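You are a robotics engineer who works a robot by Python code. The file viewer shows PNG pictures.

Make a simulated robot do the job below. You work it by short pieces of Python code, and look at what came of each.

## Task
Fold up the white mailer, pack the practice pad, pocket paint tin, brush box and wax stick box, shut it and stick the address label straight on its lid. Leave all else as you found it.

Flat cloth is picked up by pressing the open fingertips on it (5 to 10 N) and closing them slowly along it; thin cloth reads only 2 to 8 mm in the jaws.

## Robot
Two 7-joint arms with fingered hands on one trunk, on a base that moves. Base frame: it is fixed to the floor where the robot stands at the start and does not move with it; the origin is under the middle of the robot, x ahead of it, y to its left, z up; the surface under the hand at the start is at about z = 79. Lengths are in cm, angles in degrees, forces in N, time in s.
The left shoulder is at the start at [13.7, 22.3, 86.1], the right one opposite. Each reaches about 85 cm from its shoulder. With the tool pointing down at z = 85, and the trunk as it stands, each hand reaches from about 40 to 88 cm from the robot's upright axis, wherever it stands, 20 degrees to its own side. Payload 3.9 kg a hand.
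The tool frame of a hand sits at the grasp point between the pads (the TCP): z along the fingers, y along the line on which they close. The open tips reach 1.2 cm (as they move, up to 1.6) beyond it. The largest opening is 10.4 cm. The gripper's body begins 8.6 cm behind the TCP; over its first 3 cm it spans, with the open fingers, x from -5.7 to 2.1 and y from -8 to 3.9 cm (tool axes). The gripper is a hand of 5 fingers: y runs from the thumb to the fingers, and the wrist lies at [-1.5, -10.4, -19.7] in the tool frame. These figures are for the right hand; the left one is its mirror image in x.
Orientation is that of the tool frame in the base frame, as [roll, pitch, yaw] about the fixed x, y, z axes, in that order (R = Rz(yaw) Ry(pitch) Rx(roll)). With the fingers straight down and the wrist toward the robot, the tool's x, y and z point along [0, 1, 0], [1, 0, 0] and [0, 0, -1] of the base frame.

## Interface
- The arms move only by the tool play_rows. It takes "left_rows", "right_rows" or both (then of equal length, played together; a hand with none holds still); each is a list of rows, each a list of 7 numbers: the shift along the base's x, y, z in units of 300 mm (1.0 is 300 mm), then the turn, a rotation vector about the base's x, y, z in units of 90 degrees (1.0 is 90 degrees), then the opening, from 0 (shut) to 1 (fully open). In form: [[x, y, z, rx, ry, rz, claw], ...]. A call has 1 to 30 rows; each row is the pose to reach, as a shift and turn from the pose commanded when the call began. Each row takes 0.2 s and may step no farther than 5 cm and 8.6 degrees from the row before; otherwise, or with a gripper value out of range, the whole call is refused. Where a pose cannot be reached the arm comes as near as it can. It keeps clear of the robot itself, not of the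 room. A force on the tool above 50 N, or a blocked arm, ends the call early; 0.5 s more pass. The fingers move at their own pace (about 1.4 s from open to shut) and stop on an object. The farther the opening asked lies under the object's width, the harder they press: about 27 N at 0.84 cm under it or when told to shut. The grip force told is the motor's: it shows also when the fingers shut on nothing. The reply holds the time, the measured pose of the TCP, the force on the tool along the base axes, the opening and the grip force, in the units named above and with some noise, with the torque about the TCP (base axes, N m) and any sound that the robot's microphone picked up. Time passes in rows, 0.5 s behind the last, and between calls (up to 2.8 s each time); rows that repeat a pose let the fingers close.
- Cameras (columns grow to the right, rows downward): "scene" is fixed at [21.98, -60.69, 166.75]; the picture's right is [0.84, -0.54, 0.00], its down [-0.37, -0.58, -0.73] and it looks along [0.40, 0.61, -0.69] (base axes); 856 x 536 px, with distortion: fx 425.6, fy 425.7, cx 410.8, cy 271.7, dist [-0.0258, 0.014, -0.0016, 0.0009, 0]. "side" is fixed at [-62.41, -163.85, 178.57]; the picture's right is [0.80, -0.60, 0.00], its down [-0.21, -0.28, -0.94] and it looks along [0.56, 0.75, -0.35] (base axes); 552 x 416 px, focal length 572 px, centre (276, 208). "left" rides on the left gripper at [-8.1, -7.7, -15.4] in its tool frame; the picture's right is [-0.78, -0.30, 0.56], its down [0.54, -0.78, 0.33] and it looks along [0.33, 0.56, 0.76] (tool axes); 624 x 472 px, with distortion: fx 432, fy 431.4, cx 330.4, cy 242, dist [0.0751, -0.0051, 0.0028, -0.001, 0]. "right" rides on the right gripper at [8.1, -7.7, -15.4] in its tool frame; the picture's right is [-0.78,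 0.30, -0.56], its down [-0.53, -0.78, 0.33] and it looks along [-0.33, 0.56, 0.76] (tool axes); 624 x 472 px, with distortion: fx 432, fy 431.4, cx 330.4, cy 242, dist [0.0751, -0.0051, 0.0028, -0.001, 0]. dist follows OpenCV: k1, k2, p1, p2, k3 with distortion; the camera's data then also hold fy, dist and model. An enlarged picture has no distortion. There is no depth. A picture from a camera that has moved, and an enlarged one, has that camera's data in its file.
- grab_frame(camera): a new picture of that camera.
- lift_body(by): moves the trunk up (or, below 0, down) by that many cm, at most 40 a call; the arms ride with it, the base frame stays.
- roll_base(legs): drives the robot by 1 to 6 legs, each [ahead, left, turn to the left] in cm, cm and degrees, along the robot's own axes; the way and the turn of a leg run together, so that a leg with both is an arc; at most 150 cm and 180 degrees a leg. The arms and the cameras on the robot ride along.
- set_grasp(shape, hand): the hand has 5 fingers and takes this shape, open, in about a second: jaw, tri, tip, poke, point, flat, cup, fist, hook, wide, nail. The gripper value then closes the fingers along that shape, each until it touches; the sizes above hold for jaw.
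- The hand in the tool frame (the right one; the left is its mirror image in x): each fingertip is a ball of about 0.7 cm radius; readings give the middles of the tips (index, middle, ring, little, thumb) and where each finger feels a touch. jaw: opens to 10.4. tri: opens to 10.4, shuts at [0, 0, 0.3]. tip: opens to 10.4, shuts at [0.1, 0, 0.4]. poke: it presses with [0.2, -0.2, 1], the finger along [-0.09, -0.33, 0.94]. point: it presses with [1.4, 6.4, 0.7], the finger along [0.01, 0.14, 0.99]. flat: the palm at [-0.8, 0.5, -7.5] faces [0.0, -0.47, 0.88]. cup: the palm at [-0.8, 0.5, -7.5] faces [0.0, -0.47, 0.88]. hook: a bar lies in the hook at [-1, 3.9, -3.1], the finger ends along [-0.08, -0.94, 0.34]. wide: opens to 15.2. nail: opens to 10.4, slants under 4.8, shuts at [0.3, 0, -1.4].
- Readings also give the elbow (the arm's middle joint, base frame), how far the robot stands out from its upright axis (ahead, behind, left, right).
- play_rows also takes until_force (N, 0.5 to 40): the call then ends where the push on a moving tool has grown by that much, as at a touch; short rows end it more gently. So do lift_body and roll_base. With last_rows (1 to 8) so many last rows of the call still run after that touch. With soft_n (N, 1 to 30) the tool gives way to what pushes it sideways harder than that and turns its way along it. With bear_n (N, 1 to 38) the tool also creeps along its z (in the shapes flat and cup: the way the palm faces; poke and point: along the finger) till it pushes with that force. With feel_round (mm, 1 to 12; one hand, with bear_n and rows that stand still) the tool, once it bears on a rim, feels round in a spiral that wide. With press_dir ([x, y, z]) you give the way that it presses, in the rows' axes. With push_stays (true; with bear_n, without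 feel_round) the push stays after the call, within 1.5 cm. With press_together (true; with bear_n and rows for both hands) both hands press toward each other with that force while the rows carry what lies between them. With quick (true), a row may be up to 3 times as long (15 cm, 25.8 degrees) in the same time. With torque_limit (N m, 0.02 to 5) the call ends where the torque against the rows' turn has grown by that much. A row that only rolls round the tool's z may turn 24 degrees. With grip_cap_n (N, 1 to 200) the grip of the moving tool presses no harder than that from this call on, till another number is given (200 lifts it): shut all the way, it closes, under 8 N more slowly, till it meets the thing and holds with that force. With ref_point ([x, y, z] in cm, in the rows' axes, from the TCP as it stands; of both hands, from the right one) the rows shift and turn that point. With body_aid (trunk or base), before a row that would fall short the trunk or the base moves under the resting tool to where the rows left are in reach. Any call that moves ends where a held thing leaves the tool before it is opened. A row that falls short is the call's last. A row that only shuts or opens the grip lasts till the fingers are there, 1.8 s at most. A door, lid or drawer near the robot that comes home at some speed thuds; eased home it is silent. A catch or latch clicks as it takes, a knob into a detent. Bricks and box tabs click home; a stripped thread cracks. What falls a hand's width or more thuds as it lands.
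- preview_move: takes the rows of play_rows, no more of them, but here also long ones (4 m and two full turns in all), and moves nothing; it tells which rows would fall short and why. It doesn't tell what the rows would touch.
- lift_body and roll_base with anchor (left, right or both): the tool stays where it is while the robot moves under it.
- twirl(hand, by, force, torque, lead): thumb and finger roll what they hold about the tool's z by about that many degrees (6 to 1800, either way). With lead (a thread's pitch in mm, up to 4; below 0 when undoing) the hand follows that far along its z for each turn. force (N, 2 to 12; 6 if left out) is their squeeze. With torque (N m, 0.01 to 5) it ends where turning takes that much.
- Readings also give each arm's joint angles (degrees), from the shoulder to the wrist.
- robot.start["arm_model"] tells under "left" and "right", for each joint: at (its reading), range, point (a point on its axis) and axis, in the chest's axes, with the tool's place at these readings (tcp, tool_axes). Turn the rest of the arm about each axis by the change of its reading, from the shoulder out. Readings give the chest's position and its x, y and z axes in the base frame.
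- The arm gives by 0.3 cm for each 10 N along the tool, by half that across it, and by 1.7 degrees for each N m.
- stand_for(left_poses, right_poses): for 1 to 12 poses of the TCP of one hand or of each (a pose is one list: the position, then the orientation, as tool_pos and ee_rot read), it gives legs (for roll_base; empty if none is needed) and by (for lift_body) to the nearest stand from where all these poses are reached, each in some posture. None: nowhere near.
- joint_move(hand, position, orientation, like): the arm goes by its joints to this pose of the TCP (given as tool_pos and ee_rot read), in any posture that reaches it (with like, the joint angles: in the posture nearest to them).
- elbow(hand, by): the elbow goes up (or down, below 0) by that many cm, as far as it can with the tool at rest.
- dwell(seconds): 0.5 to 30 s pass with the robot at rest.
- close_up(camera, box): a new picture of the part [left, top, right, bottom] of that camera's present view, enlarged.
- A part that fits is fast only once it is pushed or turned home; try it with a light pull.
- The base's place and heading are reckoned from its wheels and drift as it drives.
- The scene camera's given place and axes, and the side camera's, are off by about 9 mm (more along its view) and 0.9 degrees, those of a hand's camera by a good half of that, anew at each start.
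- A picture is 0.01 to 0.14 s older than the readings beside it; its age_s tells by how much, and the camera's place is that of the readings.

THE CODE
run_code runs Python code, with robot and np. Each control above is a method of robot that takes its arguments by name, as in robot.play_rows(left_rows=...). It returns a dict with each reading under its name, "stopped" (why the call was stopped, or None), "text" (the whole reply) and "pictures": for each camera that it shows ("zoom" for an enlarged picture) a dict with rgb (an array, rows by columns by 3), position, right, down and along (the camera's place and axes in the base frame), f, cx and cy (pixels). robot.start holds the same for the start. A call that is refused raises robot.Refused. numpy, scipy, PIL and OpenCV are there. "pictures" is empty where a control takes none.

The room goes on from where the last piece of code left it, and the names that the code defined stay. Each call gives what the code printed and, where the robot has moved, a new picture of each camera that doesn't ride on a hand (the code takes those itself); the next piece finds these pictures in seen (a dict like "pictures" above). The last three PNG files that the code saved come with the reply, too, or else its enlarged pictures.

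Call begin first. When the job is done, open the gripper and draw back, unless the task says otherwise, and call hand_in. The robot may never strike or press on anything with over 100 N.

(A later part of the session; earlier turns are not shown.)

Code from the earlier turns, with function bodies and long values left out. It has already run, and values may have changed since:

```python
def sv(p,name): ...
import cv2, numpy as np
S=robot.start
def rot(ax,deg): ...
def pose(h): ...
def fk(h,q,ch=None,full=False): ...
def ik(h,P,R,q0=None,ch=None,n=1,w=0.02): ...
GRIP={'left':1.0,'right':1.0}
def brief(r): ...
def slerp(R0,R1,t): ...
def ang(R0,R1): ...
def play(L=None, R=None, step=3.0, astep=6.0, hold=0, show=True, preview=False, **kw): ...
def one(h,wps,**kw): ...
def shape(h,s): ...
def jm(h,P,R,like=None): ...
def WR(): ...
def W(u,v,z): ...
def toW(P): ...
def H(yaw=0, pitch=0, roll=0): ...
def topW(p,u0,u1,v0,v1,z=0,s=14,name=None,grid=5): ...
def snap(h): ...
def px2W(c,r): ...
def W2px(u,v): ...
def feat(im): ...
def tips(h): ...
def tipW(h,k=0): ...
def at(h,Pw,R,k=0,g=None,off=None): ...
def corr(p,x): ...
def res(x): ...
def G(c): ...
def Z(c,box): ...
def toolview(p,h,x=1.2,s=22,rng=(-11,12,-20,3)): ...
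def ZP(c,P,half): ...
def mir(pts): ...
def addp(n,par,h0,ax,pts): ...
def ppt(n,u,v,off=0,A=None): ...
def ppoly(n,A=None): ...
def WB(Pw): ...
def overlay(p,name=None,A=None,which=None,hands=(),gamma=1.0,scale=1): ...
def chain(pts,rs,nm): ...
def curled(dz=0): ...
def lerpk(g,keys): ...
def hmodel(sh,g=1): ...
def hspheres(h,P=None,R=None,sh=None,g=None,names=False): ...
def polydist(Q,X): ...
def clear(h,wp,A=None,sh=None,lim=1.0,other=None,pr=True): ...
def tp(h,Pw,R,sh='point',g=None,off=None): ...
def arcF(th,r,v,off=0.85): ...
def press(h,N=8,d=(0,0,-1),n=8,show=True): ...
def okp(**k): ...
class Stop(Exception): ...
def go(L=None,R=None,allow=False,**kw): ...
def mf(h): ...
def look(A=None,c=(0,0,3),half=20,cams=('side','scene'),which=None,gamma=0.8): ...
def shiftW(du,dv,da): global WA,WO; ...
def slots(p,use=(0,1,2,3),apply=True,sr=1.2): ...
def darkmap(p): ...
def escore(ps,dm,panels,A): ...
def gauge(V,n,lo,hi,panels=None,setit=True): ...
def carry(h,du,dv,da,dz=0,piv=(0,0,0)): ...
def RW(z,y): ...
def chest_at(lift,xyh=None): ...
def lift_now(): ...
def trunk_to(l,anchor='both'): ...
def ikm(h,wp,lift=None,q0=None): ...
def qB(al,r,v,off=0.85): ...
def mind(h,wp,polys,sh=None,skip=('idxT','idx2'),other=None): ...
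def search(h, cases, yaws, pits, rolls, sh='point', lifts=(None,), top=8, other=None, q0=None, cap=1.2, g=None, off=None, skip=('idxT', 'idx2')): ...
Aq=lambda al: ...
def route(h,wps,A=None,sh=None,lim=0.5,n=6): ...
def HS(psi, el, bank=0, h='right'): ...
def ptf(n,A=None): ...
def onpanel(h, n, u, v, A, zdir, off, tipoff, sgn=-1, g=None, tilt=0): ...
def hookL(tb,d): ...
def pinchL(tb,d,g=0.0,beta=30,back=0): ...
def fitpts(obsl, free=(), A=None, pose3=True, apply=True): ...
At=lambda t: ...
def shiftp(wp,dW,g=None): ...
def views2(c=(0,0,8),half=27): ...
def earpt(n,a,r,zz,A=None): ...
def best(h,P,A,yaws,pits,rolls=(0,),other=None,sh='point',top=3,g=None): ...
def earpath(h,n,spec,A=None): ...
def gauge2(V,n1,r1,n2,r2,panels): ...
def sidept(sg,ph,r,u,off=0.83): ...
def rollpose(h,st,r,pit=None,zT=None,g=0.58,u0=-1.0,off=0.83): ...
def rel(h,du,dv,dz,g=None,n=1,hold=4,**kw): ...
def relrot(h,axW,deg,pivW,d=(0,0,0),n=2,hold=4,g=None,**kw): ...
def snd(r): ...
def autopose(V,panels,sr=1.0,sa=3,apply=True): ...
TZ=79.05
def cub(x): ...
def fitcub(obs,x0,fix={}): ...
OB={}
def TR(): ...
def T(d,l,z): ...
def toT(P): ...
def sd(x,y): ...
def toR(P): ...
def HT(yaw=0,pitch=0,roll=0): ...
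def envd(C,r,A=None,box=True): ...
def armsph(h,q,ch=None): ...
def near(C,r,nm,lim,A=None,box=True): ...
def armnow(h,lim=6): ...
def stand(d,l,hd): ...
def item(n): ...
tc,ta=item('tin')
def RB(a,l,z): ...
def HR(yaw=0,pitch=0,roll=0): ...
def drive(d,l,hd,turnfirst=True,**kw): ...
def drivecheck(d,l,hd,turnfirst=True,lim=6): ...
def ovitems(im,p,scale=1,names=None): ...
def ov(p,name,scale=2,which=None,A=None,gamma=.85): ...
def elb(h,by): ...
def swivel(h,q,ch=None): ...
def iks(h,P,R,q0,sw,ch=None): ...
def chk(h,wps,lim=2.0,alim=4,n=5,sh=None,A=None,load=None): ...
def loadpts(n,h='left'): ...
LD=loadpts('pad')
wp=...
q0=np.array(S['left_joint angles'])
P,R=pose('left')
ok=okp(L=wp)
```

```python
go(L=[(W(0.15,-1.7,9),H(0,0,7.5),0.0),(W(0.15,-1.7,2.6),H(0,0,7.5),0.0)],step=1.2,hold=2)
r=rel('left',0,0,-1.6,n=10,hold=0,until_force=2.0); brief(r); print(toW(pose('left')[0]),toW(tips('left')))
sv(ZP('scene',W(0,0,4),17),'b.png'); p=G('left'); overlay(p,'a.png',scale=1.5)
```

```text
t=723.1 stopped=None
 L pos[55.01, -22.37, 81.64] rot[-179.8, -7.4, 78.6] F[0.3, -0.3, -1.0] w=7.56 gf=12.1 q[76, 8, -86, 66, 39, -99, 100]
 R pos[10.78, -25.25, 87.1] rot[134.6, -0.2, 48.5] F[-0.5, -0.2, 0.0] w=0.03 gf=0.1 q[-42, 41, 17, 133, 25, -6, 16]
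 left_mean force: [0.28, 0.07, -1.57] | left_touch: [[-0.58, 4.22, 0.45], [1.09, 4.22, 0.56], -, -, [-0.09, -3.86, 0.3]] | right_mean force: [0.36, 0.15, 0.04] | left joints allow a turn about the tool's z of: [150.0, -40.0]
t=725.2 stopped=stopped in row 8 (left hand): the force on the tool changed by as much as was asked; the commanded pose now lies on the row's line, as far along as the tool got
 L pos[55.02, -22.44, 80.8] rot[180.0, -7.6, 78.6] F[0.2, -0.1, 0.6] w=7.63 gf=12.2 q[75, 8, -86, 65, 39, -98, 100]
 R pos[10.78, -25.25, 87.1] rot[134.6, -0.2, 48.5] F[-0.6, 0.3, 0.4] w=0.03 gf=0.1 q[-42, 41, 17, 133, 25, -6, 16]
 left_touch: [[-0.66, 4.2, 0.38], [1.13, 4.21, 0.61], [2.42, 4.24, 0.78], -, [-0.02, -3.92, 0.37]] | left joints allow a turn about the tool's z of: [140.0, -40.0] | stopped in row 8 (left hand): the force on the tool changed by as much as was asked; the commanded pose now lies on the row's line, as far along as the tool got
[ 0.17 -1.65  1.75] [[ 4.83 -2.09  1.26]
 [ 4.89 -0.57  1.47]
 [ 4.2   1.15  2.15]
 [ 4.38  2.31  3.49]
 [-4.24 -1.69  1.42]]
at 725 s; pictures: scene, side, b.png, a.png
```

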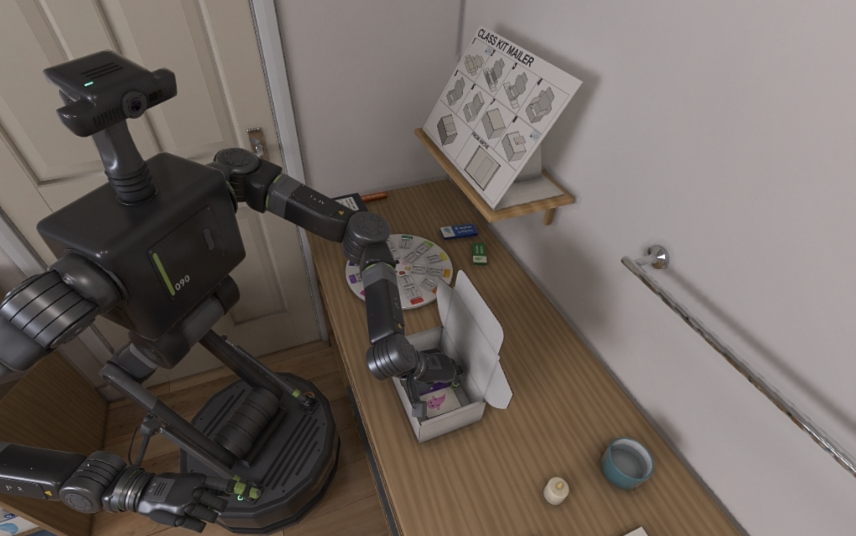

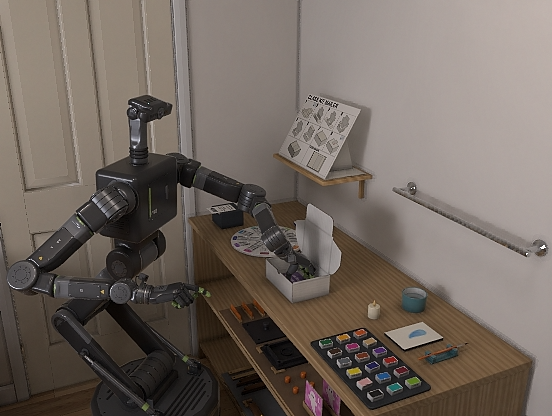

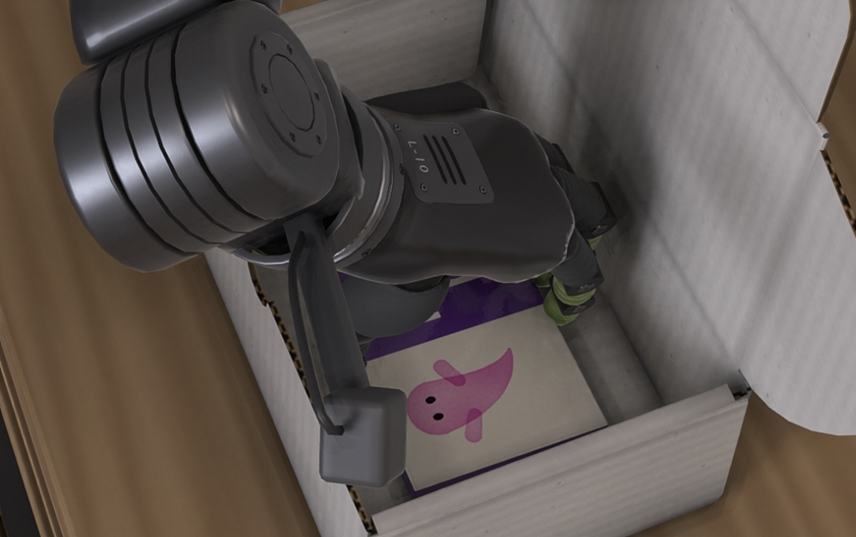

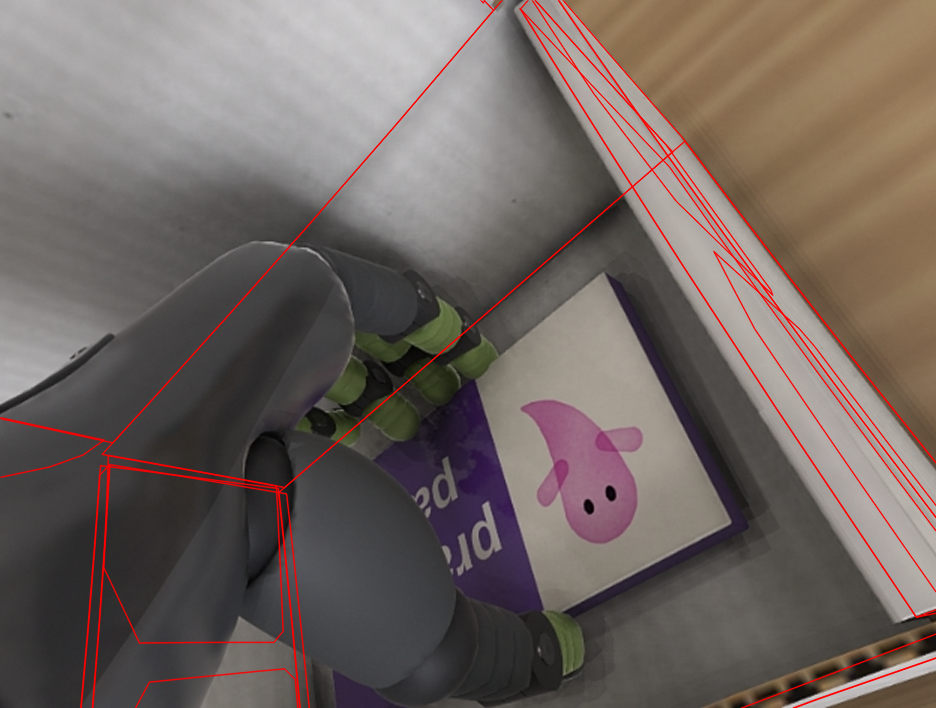

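```python
r=rel('left',0,0,-0.25,n=2,hold=1,until_force=3.0); print(r['left_force'])
one('left',(None,None,0.85),hold=5); print(toW(tips('left')))
go(L=[(W(0.1,-1.7,11),H(0,0,7.5),0.85),(W(-1,0,15),H(-5,0,5),0.85)],step=1.5,hold=2)
p=G('left'); overlay(p,'a.png',scale=1.5); sv(ZP('scene',W(0,0,4),17),'b.png')
```

```text
[-0.6, -1.4, 2.6]
t=728.1 stopped=None
 L pos[54.97, -22.32, 80.51] rot[-179.9, -7.3, 78.6] F[-0.3, -0.2, -0.1] w=8.88 gf=0.0 q[75, 8, -86, 65, 38, -98, 100]
 R pos[10.78, -25.25, 87.1] rot[134.6, -0.2, 48.5] F[0.6, 0.5, 0.4] w=0.03 gf=0.1 q[-42, 41, 17, 133, 25, -6, 16]
 left_mean force: [-0.19, -0.15, 0.89] | right_mean force: [-0.17, 0.05, -0.08] | left joints allow a turn about the tool's z of: [140.0, -40.0]
[[ 5.15 -2.14  0.92]
 [ 5.21 -0.42  1.14]
 [ 5.23  1.25  1.83]
 [ 5.33  2.53  3.59]
 [-5.11 -1.52  1.2 ]]
t=730.8 stopped=None
 L pos[54.05, -20.73, 94.06] rot[180.0, -5.3, 73.6] F[-0.1, 0.9, 0.0] w=8.88 gf=0.0 q[89, 15, -85, 82, 50, -107, 99]
 R pos[10.77, -25.26, 87.08] rot[134.6, -0.2, 48.5] F[0.0, -0.3, -0.8] w=0.03 gf=0.0 q[-42, 41, 17, 133, 25, -6, 16]
 left_mean force: [-0.48, 0.34, -0.11] | right_mean force: [0.07, 0.31, 0.11] | left joints allow a turn about the tool's z of: [170.0, -70.0]
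at 731 s; pictures: scene, side, a.png, b.png
```

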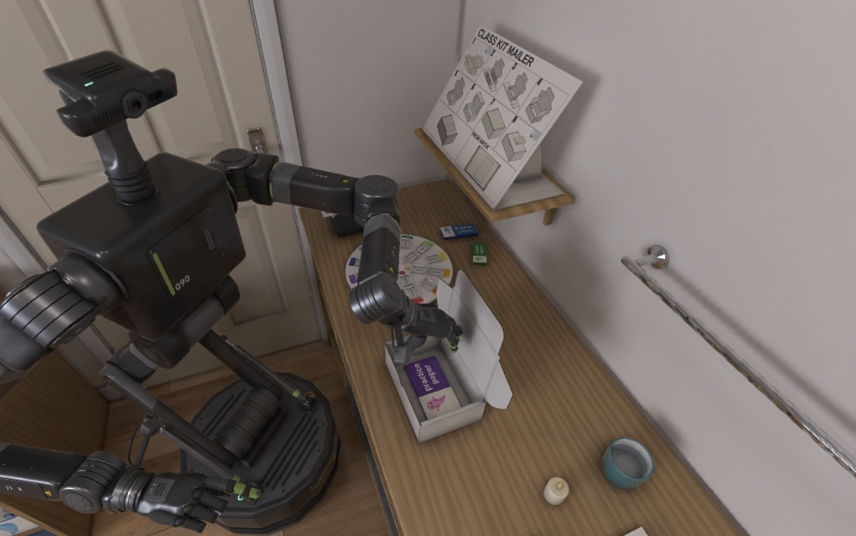

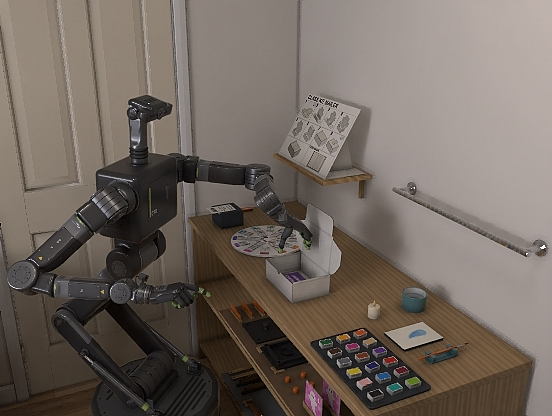

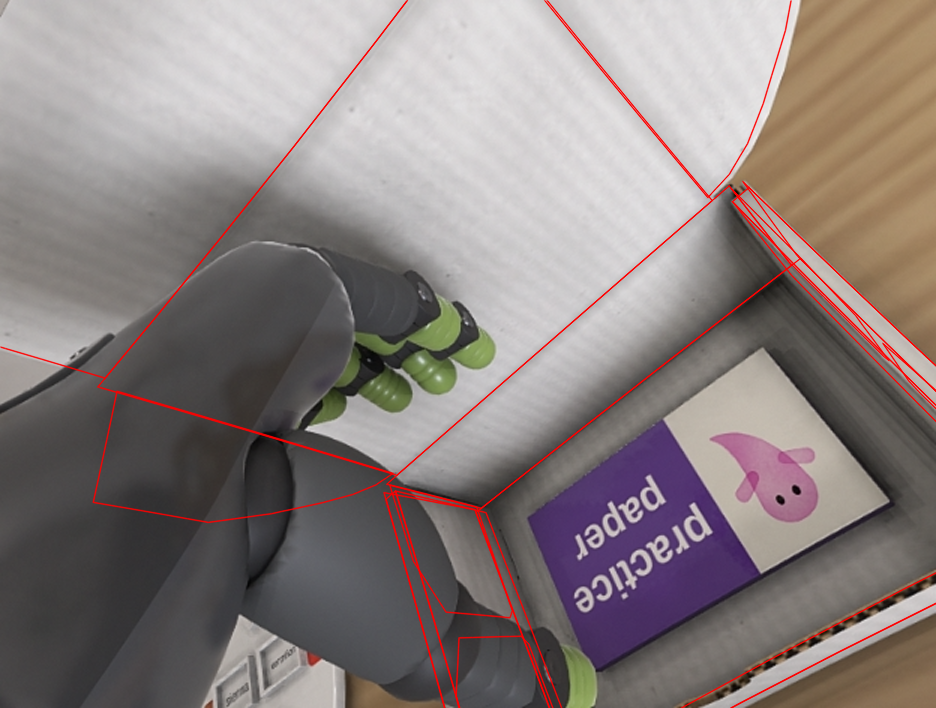

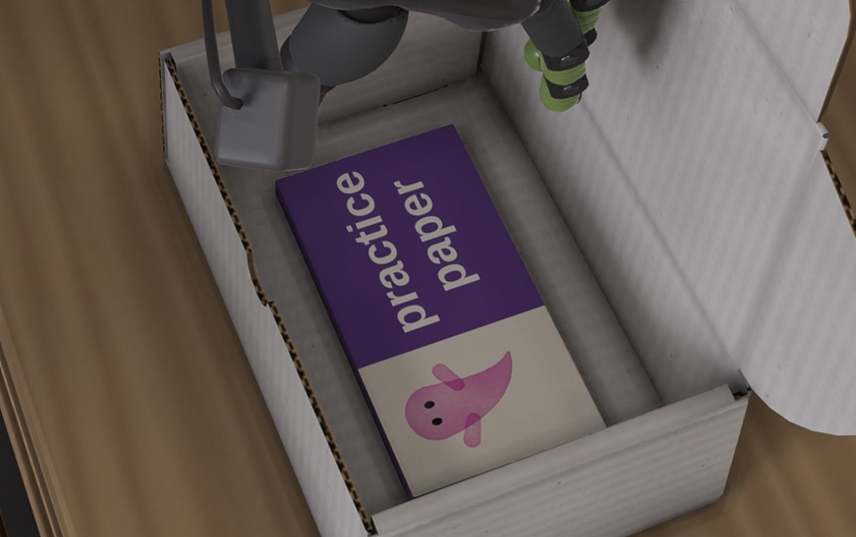

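```python
del OB['pad']
go(L=[(T(13,-2,16),HT(-25,0,0),0.7),(T(22,10,14),HT(-65,0,8),0.7)],step=3,show=False); print(S['left_joint angles'],toT(S['left_elbow']))
trunk_to(14,anchor='left'); print(armnow('left',8),toT(S['left_elbow']))
yt=ta-90; et=np.array([np.cos(np.radians(ta)),np.sin(np.radians(ta))]); gt=tc[:2]-0.9*et
wp=[(T(33,27,9),HT(-92,0,26),0.7),(T(*(tc[:2]-9.5*et),4.5),HT(yt,0,24),0.7),(T(*(tc[:2]-5*et),2.6),HT(yt,0,16),0.7),(T(*gt,1.7),HT(yt,0,7),0.7)]
chk('left',wp,lim=3,alim=5); print(okp(L=wp))
```

```text
[85.5, 85.0, -85.9, 128.5, 62.9, -57.4, 28.9] [14.34 49.16 35.37]
t=736.2 stopped=None
 L pos[66.09, 5.39, 93.13] rot[179.9, -8.0, 13.9] F[-0.3, 0.0, 0.0] w=7.54 gf=0.0 q[106, 88, -76, 132, 81, -74, 24]
 R pos[10.73, -24.99, 77.25] rot[134.6, -0.1, 48.5] F[0.2, -0.5, 1.0] w=0.03 gf=0.1 q[-45, 39, 22, 137, 22, -1, 19]
[17.12, 19.78, 104.77] [0.5416, -0.8215, -0.1783] [-16.4, 22.7]
[] [15.43 48.43 25.9 ]
0 [114, 115, -94, 114, 102, -58, -59] err 0.0 {'lwall/elb': -0.0, 'handle/elb': 1.9}
1 [124, 111, -107, 90, 114, -66, -87] err 0.0 {'lwall/elb': 0.1, 'handle/elb': 2.2, 'shelf/for': 2.8, 'palette/idx': 1.1, 'shelf/wri': 2.8, 'sheet/for': 4.4}
2 [154, 100, -137, 70, 116, -74, -89] err 0.0 {'table/idx': 1.4, 'shelf/wri': 2.5, 'palette/idx': 0.6, 'lwall/elb': 2.2, 'shelf/for': 2.5, 'sheet/for': 3.8}
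3 [69, 77, -52, 41, 117, -86, -95] err 0.0 {'table/idx': 0.6, 'palette/idx': 2.7, 'shelf/for': 3.1, 'sheet/for': 4.4, 'brk2/for': 4.6}
True
at 736 s; pictures: scene, side
```

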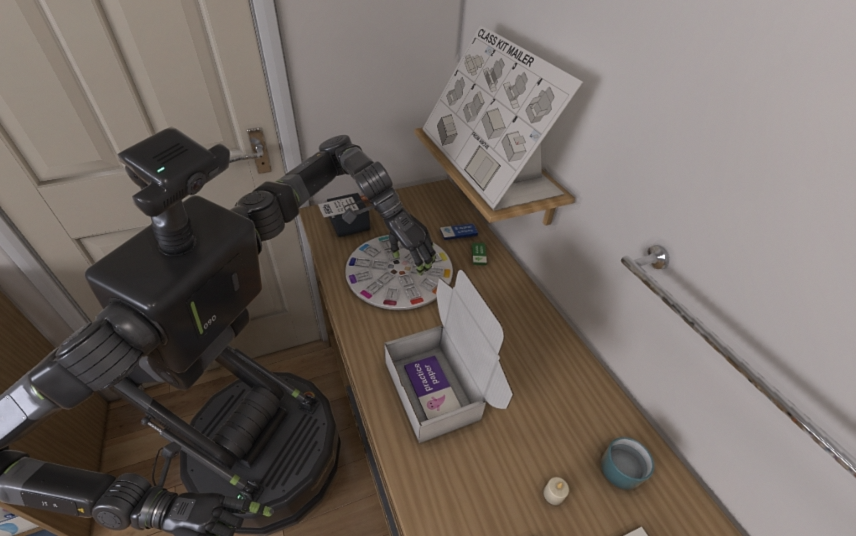

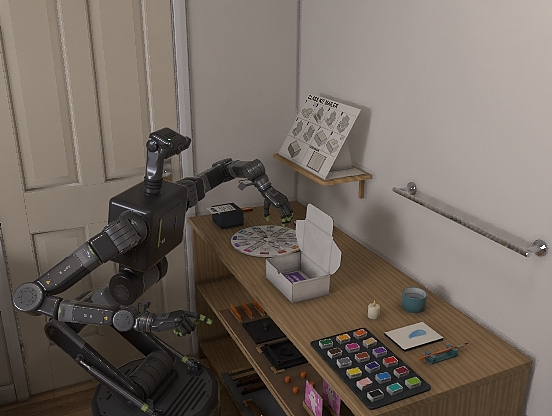

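```python
for n in ('tin','wax','brush'):
    c_,a_=item(n)
def itemd(h,P,R,g,sh=None,names=('tin','wax')):
    C,r,nm=hspheres(h,P,R,sh,g,True); o={}
    for n in names:
        x=OB[n]; X=(C-[x[0],x[1],TZ+x[5]/2])@rot([0,0,1],x[2]); q=np.abs(X)-np.array(x[3:6])/2
        d=np.linalg.norm(np.maximum(q,0),axis=1)+np.minimum(q.max(1),0)-r; o[n]=(nm[d.argmin()],round(float(d.min()),1))
    return o
wp=[(T(35,13,8),HT(-90,0,22),0.7),(T(42,20,4.0),HT(-95,0,23),0.7),(T(46.5,31,3.5),HT(yt,0,18),0.7),(T(*gt,2.6),HT(yt,0,12),0.7),(T(*gt,1.6),HT(yt,0,7),0.7)]
chk('left',wp,lim=3,alim=6); print(okp(L=wp))
for w in wp: print(itemd('left',*w))
```

```text
0 [161, 92, -146, 110, 89, -53, -33] err 0.0 {'shelf/for': 4.2, 'sheet/for': 5.8}
1 [157, 95, -146, 91, 106, -52, -66] err 0.0 {'shelf/for': 2.0, 'sheet/for': 3.6, 'shelf/wri': 2.0, 'palette/idx': 1.8, 'palette/thb': 1.8, 'table/idx': 2.8}
2 [153, 92, -146, 64, 127, -68, -95] err 0.0 {'table/idx': 2.3, 'shelf/wri': 2.5, 'palette/idx': 1.9, 'shelf/for': 2.4, 'sheet/for': 3.6}
3 [53, 81, -35, 50, 117, -81, -95] err 0.0 {'table/idx': 1.5, 'shelf/wri': 2.6, 'shelf/for': 2.6, 'sheet/for': 3.8}
4 [69, 77, -51, 41, 117, -86, -96] err 0.0 {'table/idx': 0.5, 'shelf/for': 3.2, 'sheet/for': 4.4, 'brk2/for': 4.6}
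True
{'tin': ('thbT', 15.4), 'wax': ('thbT', 11.9)}
{'tin': ('thbT', 5.6), 'wax': ('midT', 3.7)}
{'tin': ('thbT', 1.7), 'wax': ('ringT', 3.3)}
{'tin': ('idxT', 1.4), 'wax': ('ringT', 2.7)}
{'tin': ('idxT', 1.1), 'wax': ('ring2', 2.0)}
at 736 s; pictures: scene, side
```

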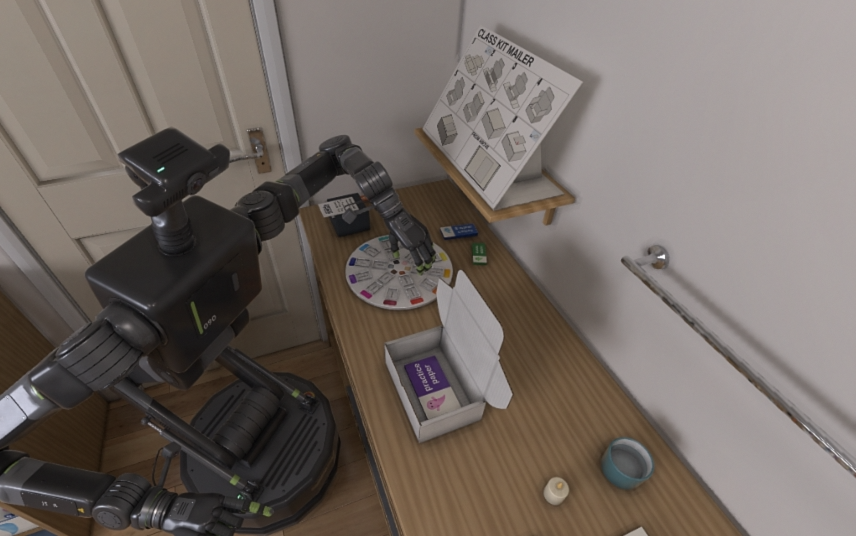

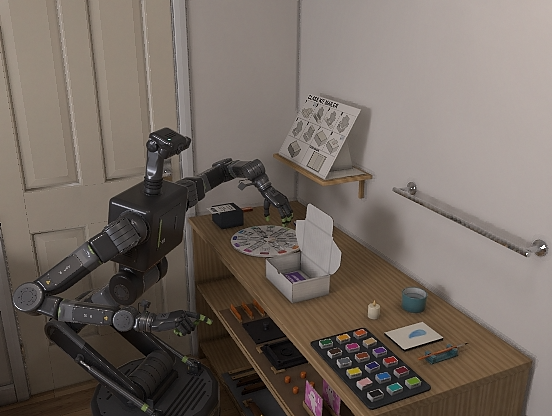

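```python
def creep(h,wps,seg=4.5,lim=1.8,step=2.0,**kw):
    cur=(*pose(h),GRIP[h])
    for w in wps:
        w=tuple(cur[k] if (k>=len(w) or w[k] is None) else w[k] for k in range(3))
        m=max(1,int(np.ceil(max(np.linalg.norm(w[0]-cur[0])/seg,ang(cur[1],w[1])/15))))
        for t in np.linspace(0,1,m+1)[1:]:
            go(**{h[0].upper():[(cur[0]+(w[0]-cur[0])*t,slerp(cur[1],w[1],t),cur[2]+(w[2]-cur[2])*t)]},step=step,astep=5,show=False,**kw)
            o=armnow(h,5); print(toT(pose(h)[0]).round(1),'elbow',toT(S[h+'_elbow']).round(0),np.round(S[h+'_joint angles']).astype(int),o,S[h+'_force'])
            if o and min(k[2] for k in o)<lim: raise Stop('arm near')
        cur=w
creep('left',wp[:3])
p=G('left'); ov(p,'a.png'); sv(ZP('scene',T(47,28,4),16),'b.png')
```

```text
[25.4 10.8 12.7] elbow [15. 49. 26.] [103  90 -77 128  81 -68  11] [] [0.1, -0.4, -0.4]
[28.7 11.7 10.9] elbow [14. 50. 25.] [100  92 -79 123  83 -61  -3] [] [1.2, -0.2, 0.5]
[31.9 12.1  9.5] elbow [14. 50. 25.] [ 97  92 -80 117  86 -55 -18] [] [-0.5, -0.4, -0.5]
[34.9 13.1  8. ] elbow [14. 50. 25.] [ 95  92 -82 111  90 -51 -32] [('shelf', 'fore', 4.5)] [0.1, -0.3, -0.5]
[37.3 15.4  6.8] elbow [13. 50. 25.] [ 93  93 -83 105  97 -48 -44] [('shelf', 'fore', 2.7), ('sheet', 'fore', 4.4)] [-0.5, -0.7, -0.5]
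[39.7 17.5  5.1] elbow [14. 51. 25.] [ 92  94 -84  99 105 -47 -57] [('shelf', 'fore', 2.1), ('sheet', 'fore', 3.8)] [-0.6, -0.5, -1.0]
[42.2 20.1  4.2] elbow [13. 50. 25.] [ 90  93 -84  92 112 -48 -68] [('shelf', 'fore', 2.3), ('sheet', 'fore', 3.7)] [-0.6, 0.7, -1.0]
[43.2 23.6  3.8] elbow [13. 51. 25.] [ 91  94 -84  85 119 -53 -78] [('shelf', 'fore', 2.3), ('sheet', 'fore', 3.5)] [-0.8, -0.4, 0.2]
[45.1 27.3  3.6] elbow [14. 50. 25.] [ 90  93 -84  76 125 -59 -87] [('shelf', 'fore', 2.3), ('sheet', 'fore', 3.6)] [0.0, 0.0, 0.2]
[46.5 31.   3.3] elbow [14. 49. 25.] [ 90  92 -84  65 129 -67 -96] [('shelf', 'fore', 2.4), ('sheet', 'fore', 3.6)] [1.0, 0.8, -0.4]
at 746 s; pictures: scene, side, a.png, b.png
```

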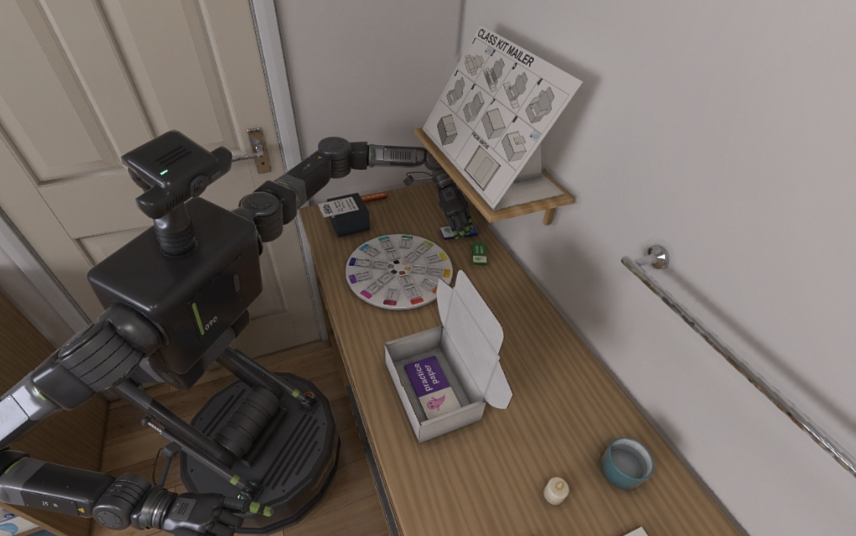

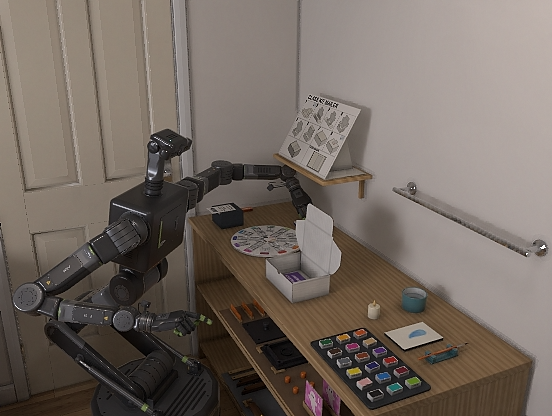

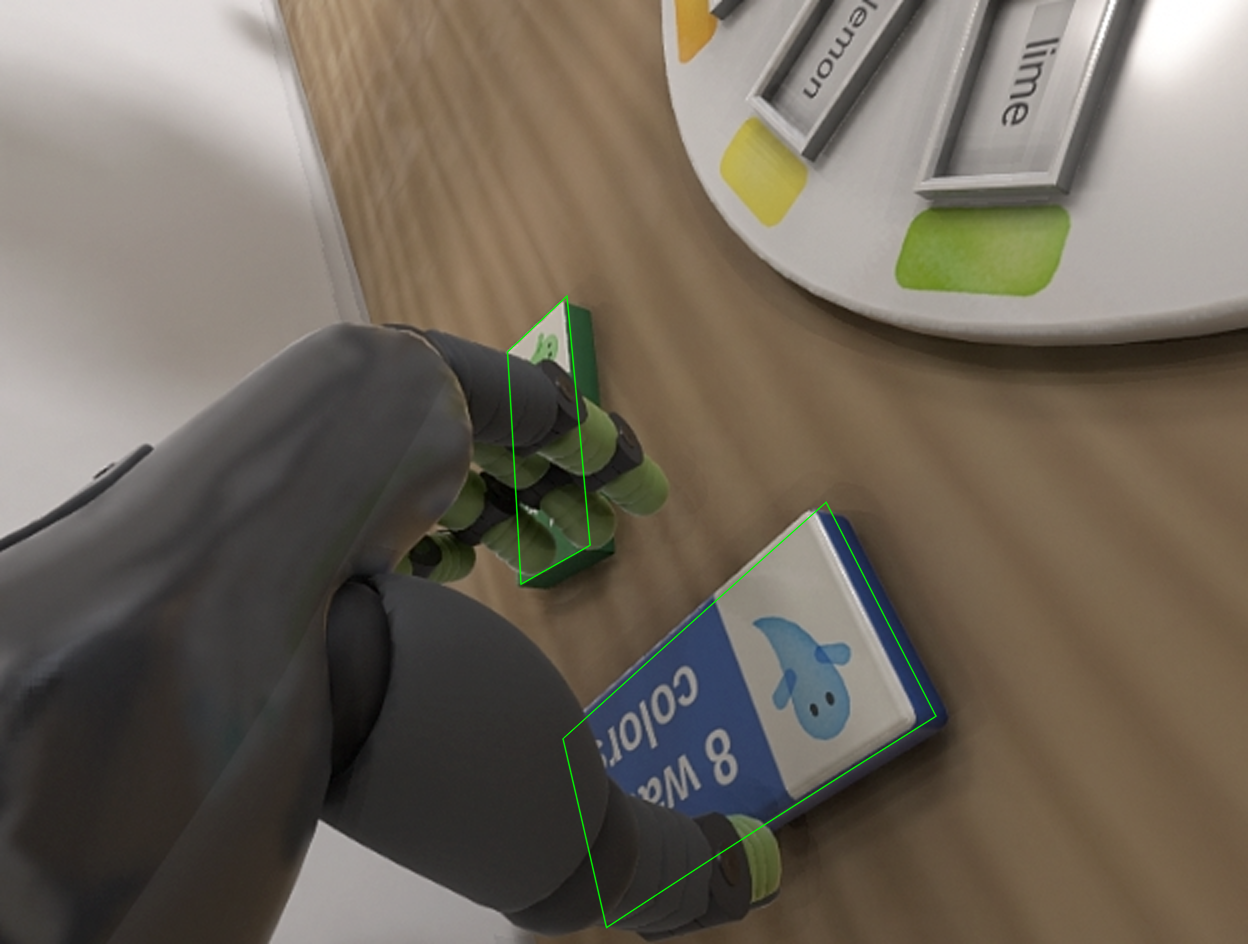

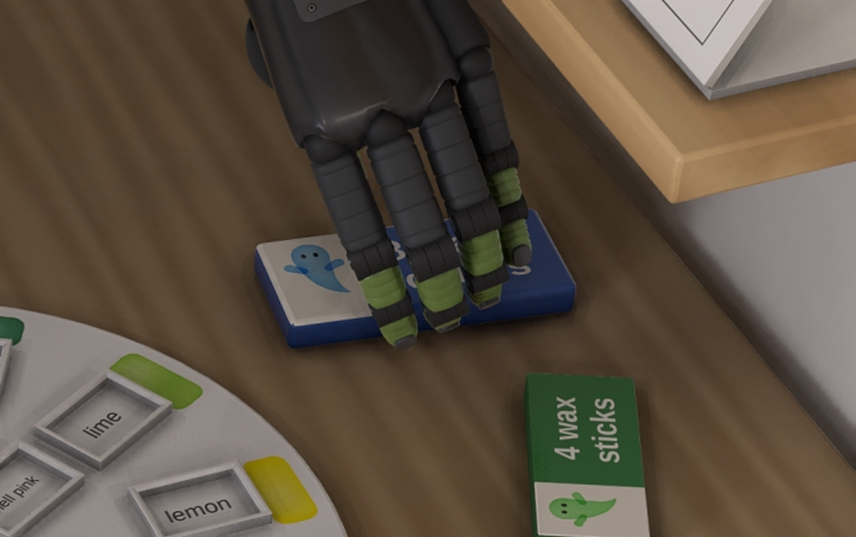

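```python
gt=tc[:2]-0.6*et
creep('left',[(T(*gt,2.6),HT(yt,0.5,12),0.66),(T(*gt,1.7),HT(yt,0.5,6),0.66)],step=1.0)
r=rel('left',0,0,-0.8,n=6,hold=0,until_force=2.0); print(toT(tips('left')),toT(pose('left')[0]),r.get('left_touch'),r['left_force'])
r=rel('left',0,0,0.2,n=1,hold=2); print(toT(pose('left')[0]),r.get('left_touch'),r['left_force'])
r=one('left',(None,None,0.0),hold=8,grip_cap_n=12); print(toT(tips('left')),toT(pose('left')[0]))
p=G('left'); ov(p,'a.png',scale=1.5); sv(ZP('scene',T(47,30,3),13),'b.png')
```

```text
[47.9 32.   2.6] elbow [17. 47. 24.] [ 90  84 -83  50 129 -76 -98] [('shelf', 'fore', 2.8), ('sheet', 'fore', 4.0)] [0.3, -0.4, 0.5]
[48.  31.8  1.7] elbow [19. 44. 24.] [ 95  78 -91  39 132 -83 -98] [('shelf', 'fore', 3.1), ('sheet', 'fore', 4.4), ('brk2', 'fore', 4.2)] [-0.5, -0.8, 0.2]
[[46.87 28.36  0.8 ]
 [48.61 27.82  0.99]
 [50.16 27.11  1.62]
 [51.32 26.73  3.07]
 [48.47 34.67  0.95]] [47.98 31.66  1.27] [[-0.83, 3.27, 0.81], None, None, None, [-0.17, -2.54, 0.51]] [0.1, 0.3, 0.3]
[47.92 31.68  1.46] None [-0.6, -0.1, -0.6]
t=754.5 stopped=None
 L pos[95.46, 21.53, 80.53] rot[179.7, -6.2, -20.0] F[0.0, 0.4, 1.0] w=4.52 gf=12.0 q[94, 78, -90, 39, 132, -83, -99]
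 R pos[10.74, -25.1, 77.19] rot[134.6, 0.0, 48.4] F[0.5, 1.1, 0.1] w=0.03 gf=0.1 q[-46, 40, 23, 138, 22, -2, 19]
 left_mean force: [-0.11, -0.18, 0.13] | left_touch: [[-0.63, 2.45, 0.38], [1.1, 2.49, 0.4], [2.72, 2.37, 0.35], -, [-0.04, -2.69, 0.32]] | right_mean force: [-0.01, -0.04, -0.02] | left joints allow a turn about the tool's z of: [10.0, -240.0]
[[46.98 28.84  1.03]
 [48.54 28.56  1.2 ]
 [50.27 28.59  1.82]
 [51.53 28.45  3.13]
 [48.36 34.88  1.12]] [47.92 31.68  1.48]
at 755 s; pictures: scene, side, a.png, b.png
```

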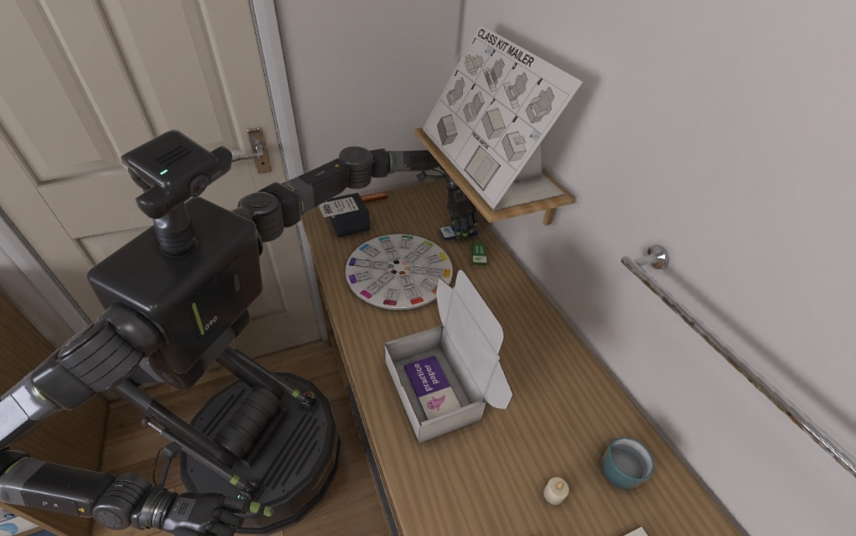

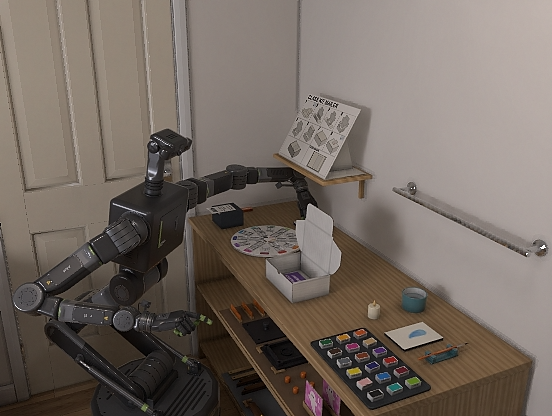

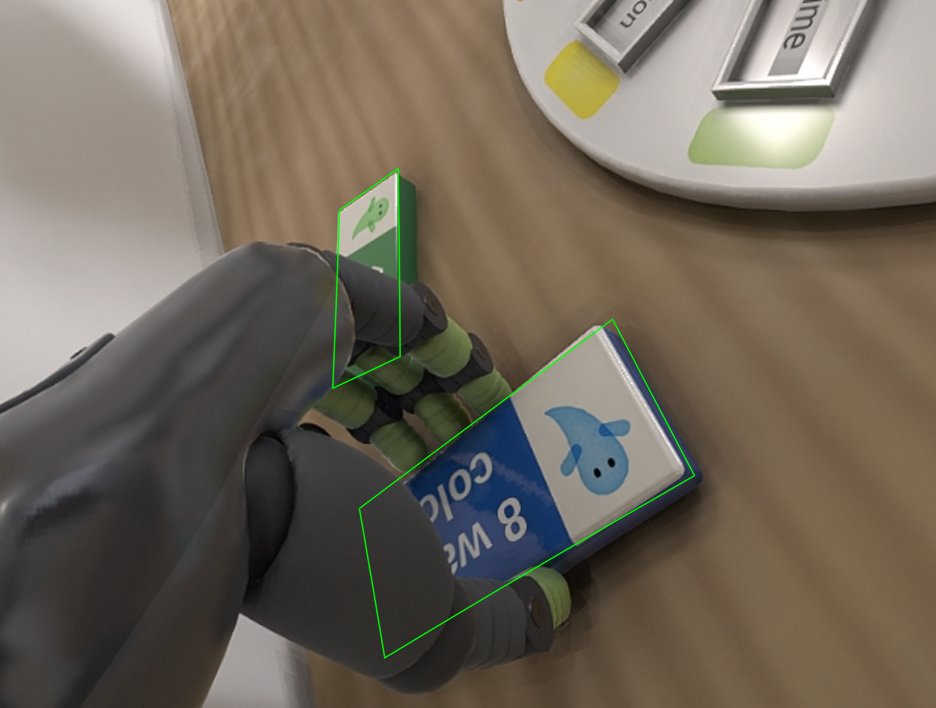

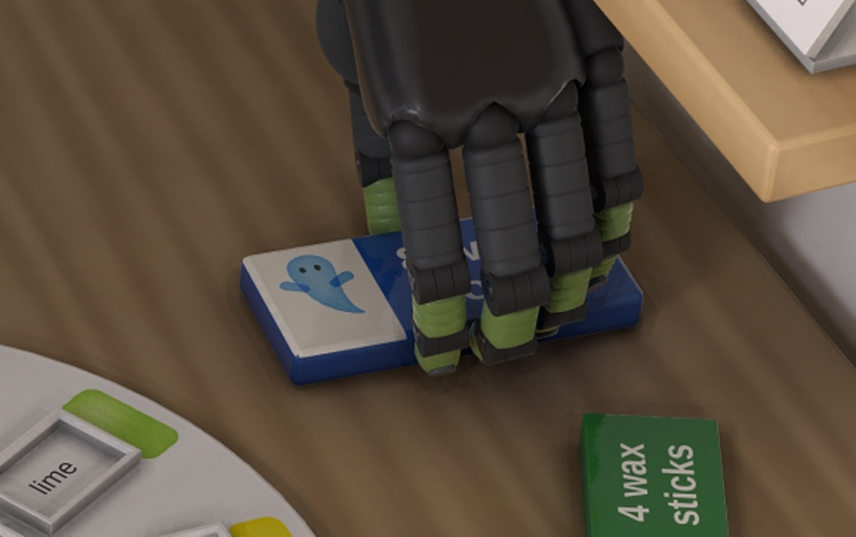

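```python
LD=loadpts('tin'); print(LD.min(0),LD.max(0))
wp=[(T(47.6,31.5,2.6),HT(yt,3,7),0.0),(T(46.5,28.5,4.6),HT(yt,14,9),0.0),(T(42,19,6.3),HT(-95,18,12),0.0),(T(34,11,9),HT(-88,15,12),0.0),(T(22,8,14),HT(-65,5,6),0.0)]
chk('left',wp,lim=3,alim=5,load=LD); print(okp(L=wp))
for w in wp: print(itemd('left',*w,names=('wax',)),(toT(LD@w[1].T+w[0])[:,2].min()).round(1))
```

```text
[-5.29 -2.69 -0.19] [6.15 2.36 2.16]
0 [96, 79, -92, 39, 135, -83, -100] err 0.0 {'table/idx': 0.5, 'shelf/for': 3.0, 'sheet/for': 4.3, 'brk2/for': 4.1, 'table/loa': 0.2}
1 [93, 81, -89, 43, 146, -82, -102] err 0.0 {'table/idx': 1.9, 'shelf/for': 3.0, 'sheet/for': 4.3, 'brk2/for': 4.6, 'table/loa': 1.2, 'palette/loa': 1.8, 'table/thb': 2.3}
2 [146, 89, -142, 75, 146, -58, -89] err 0.0 {'shelf/for': 3.2, 'sheet/for': 4.4, 'table/loa': 2.5, 'palette/loa': 0.8}
3 [41, 96, -33, 105, 122, -39, -51] err 0.0 {'shelf/wri': 1.6, 'shelf/for': 1.5, 'sheet/for': 3.1, 'palette/loa': 1.9}
4 [14, 102, 9, 132, 83, -55, 29] err 0.0 {'shelf/for': 4.8}
True
{'wax': ('mid2', 4.9)} 0.9
{'wax': ('ringT', 4.4)} 2.3
{'wax': ('midT', 5.4)} 3.6
{'wax': ('ringT', 13.2)} 6.4
{'wax': ('litT', 25.1)} 12.3
at 755 s; pictures: scene, side
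```

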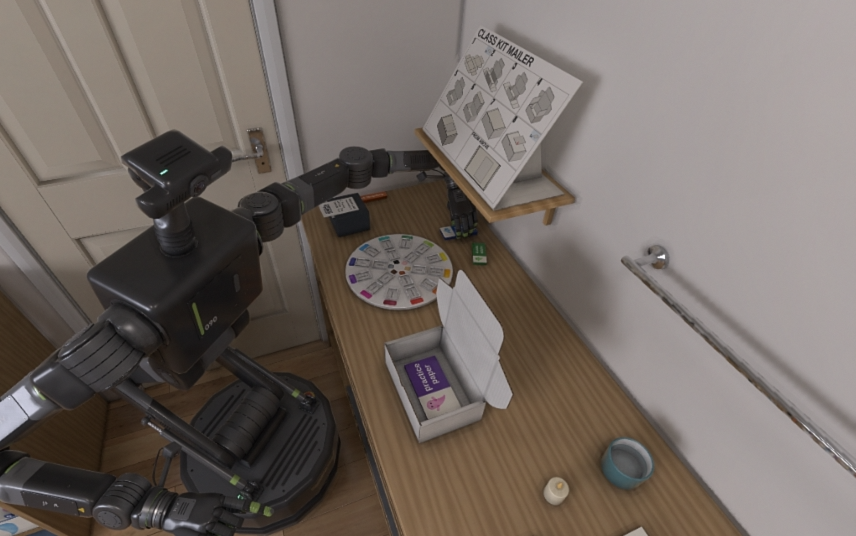

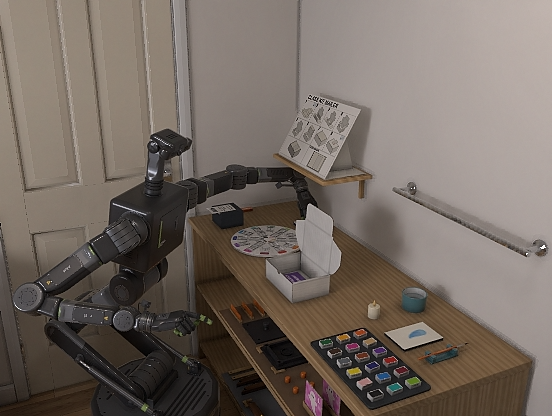

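```python
wp=[(T(47.6,31.5,2.6),HT(yt,3,7),0.0),(T(46.5,28.5,4.8),HT(yt,15,9),0.0),(T(42,19,6.6),HT(-95,20,12),0.0),(T(34,11,8.2),HT(-88,20,14),0.0),(T(22,8,14),HT(-65,5,6),0.0)]
creep('left',wp[:1],step=0.5); print(S.get('left_touch'),S['left_width'])
creep('left',wp[1:],step=1.5,lim=1.5); print(S.get('left_touch'),S['left_width'])
sv(G('left'),'a.png')
```

```text
[47.7 31.5  2.6] elbow [18. 44. 24.] [ 95  80 -89  41 134 -83 -99] [('shelf', 'fore', 2.9), ('sheet', 'fore', 4.3), ('brk2', 'fore', 4.6)] [1.2, 0.8, -0.6]
[[-0.56, 2.51, 0.37], [1.16, 2.54, 0.32], [2.75, 2.54, 0.49], None, [0.06, -2.72, 0.33]] 4.53
[46.3 28.5  4.7] elbow [18. 45. 24.] [  91   82  -86   44  146  -83 -102] [('shelf', 'fore', 3.4), ('sheet', 'fore', 4.8)] [0.1, -0.6, -1.0]
[45.3 25.3  5.4] elbow [16. 47. 24.] [ 90  86 -85  56 147 -75 -98] [('shelf', 'fore', 3.5), ('sheet', 'fore', 4.7)] [0.6, 0.2, -0.2]
[43.3 22.3  6.1] elbow [15. 49. 24.] [ 89  89 -84  67 147 -66 -94] [('shelf', 'fore', 3.4), ('sheet', 'fore', 4.6)] [-0.2, -0.1, -0.9]
[42.  18.8  6.7] elbow [15. 49. 25.] [ 88  90 -84  75 147 -60 -91] [('shelf', 'fore', 3.4), ('sheet', 'fore', 4.6)] [-1.2, -0.1, 0.4]
[39.5 16.5  7.1] elbow [14. 50. 25.] [ 88  93 -83  87 142 -50 -82] [('shelf', 'fore', 2.9), ('sheet', 'fore', 4.1)] [-0.3, 0.0, -0.9]
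[36.6 13.5  7.6] elbow [13. 51. 25.] [ 87  95 -81  97 136 -42 -73] [('shelf', 'fore', 3.0), ('sheet', 'fore', 4.6)] [0.2, -0.3, -1.3]
[33.9 11.1  8.2] elbow [13. 51. 25.] [ 85  96 -78 106 125 -35 -58] [('shelf', 'fore', 4.5)] [-0.4, -0.4, -1.3]
[31.2 10.1  9.7] elbow [12. 51. 26.] [ 87  97 -76 115 106 -37 -32] [] [-0.6, 0.2, 0.2]
[27.9  9.7 11. ] elbow [12. 52. 25.] [ 87  97 -70 123  91 -44  -7] [] [-0.3, 0.7, -0.6]
[25.   8.7 12.7] elbow [14. 50. 25.] [ 89  93 -66 129  82 -55  12] [] [-0.3, 0.0, -1.0]
[22.   7.8 14. ] elbow [16. 48. 25.] [ 92  87 -62 133  79 -69  27] [] [0.0, -0.6, -1.0]
[[-0.64, 2.55, 0.41], [0.97, 2.48, 0.49], [2.57, 2.4, 0.69], None, [-0.03, -2.71, 0.3]] 4.5
at 769 s; pictures: scene, side, a.png
```

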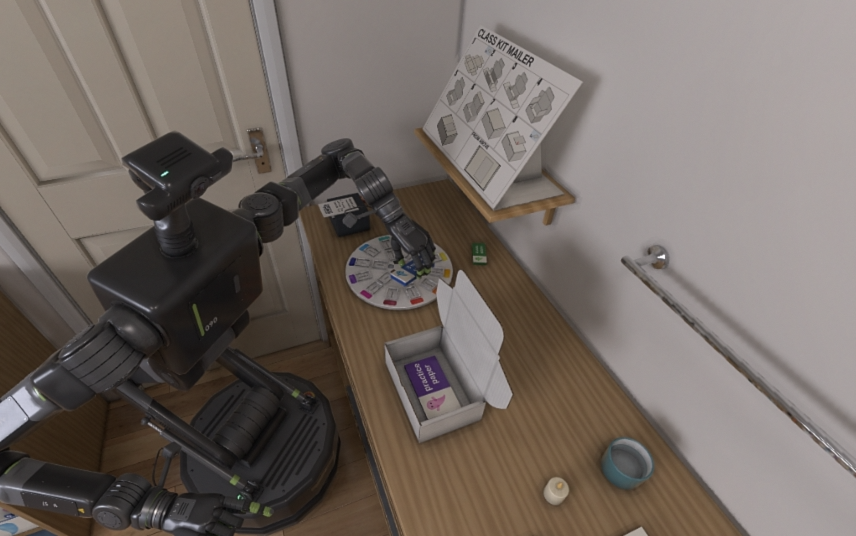

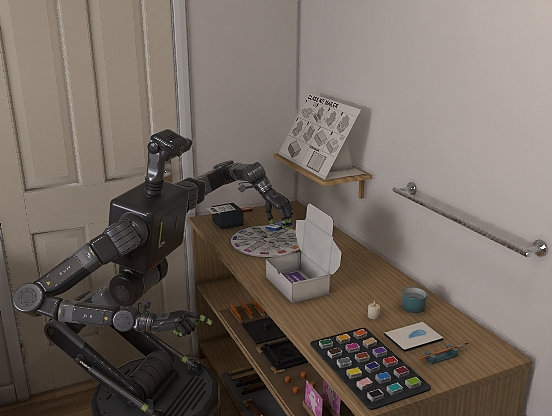

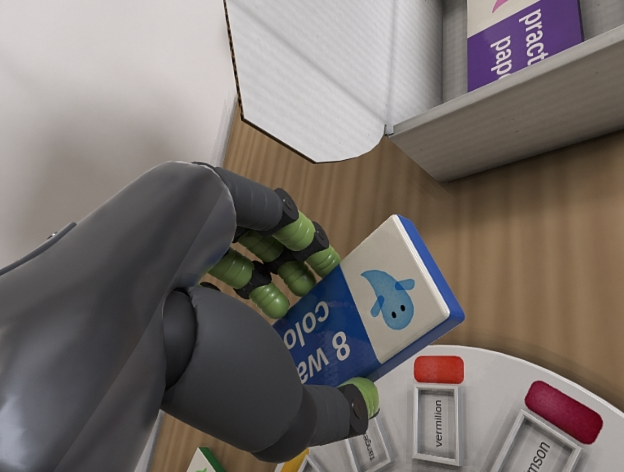

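```python
OBtin=OB.pop('tin')
trunk_to(22,anchor='left'); print(toT(S['left_elbow']))
for u,pt in [(1.0,0),(1.8,10),(2.3,14)]:
    w=(W(u,-0.5,2.9),H(0,pt,9),0.55); print(u,pt,ikm('left',w)); clear('left',w,lim=1.5)
wp=[(T(13,-2,14),HT(-25,5,6),0.0),(W(-1.5,1.5,13),H(0,8,9),0.0),(W(1.8,-0.5,10),H(0,10,9),0.0),(W(1.8,-0.5,3.8),H(0,10,9),0.0)]
chk('left',wp,lim=1.5,alim=5,load=LD); print(okp(L=wp))
```

```text
t=770.9 stopped=None
 L pos[65.43, 3.12, 92.94] rot[175.2, -5.9, 13.9] F[0.0, 0.3, -1.3] w=4.48 gf=11.9 q[82, 85, -78, 130, 63, -56, 31]
 R pos[10.79, -24.95, 85.16] rot[134.5, -0.1, 48.4] F[0.2, -0.4, -0.6] w=0.03 gf=0.1 q[-43, 41, 18, 134, 21, -5, 20]
 left_touch: [[-0.63, 2.58, 0.41], [0.94, 2.43, 0.35], [2.49, 2.45, 0.68], -, [-0.1, -2.65, 0.28]]
[15.58, 22.13, 112.74] [0.5487, -0.8323, -0.0796] [-24.4, 14.7]
[14.73 48.69 32.7 ]
1.0 0 ([91, 9, -105, 69, 59, -93, 106], 22)
[('B', 'mid1', 0.2), ('lid', 'mid0', 0.7)]
1.8 10 ([90, 8, -107, 72, 50, -97, 110], 18)
[('base', 'thbT', 1.1), ('B', 'mid2', -0.0), ('lid', 'mid1', 0.2), ('table', 'thbT', 1.3)]
2.3 14 ([48, -6, -38, 72, -30, -105, 65], 10)
[('base', 'thbT', 0.8), ('B', 'mid2', -0.4), ('lid', 'mid1', -0.1), ('table', 'thbT', 1.1)]
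0 [93, 43, -89, 130, 49, -106, 99] err 0.0 {}
1 [92, 13, -91, 85, 49, -114, 106] err 0.0 {}
2 [89, 11, -92, 76, 43, -108, 101] err 0.0 {}
3 [83, 9, -95, 72, 39, -103, 104] err 0.0 {}
True
at 771 s; pictures: scene, side
```

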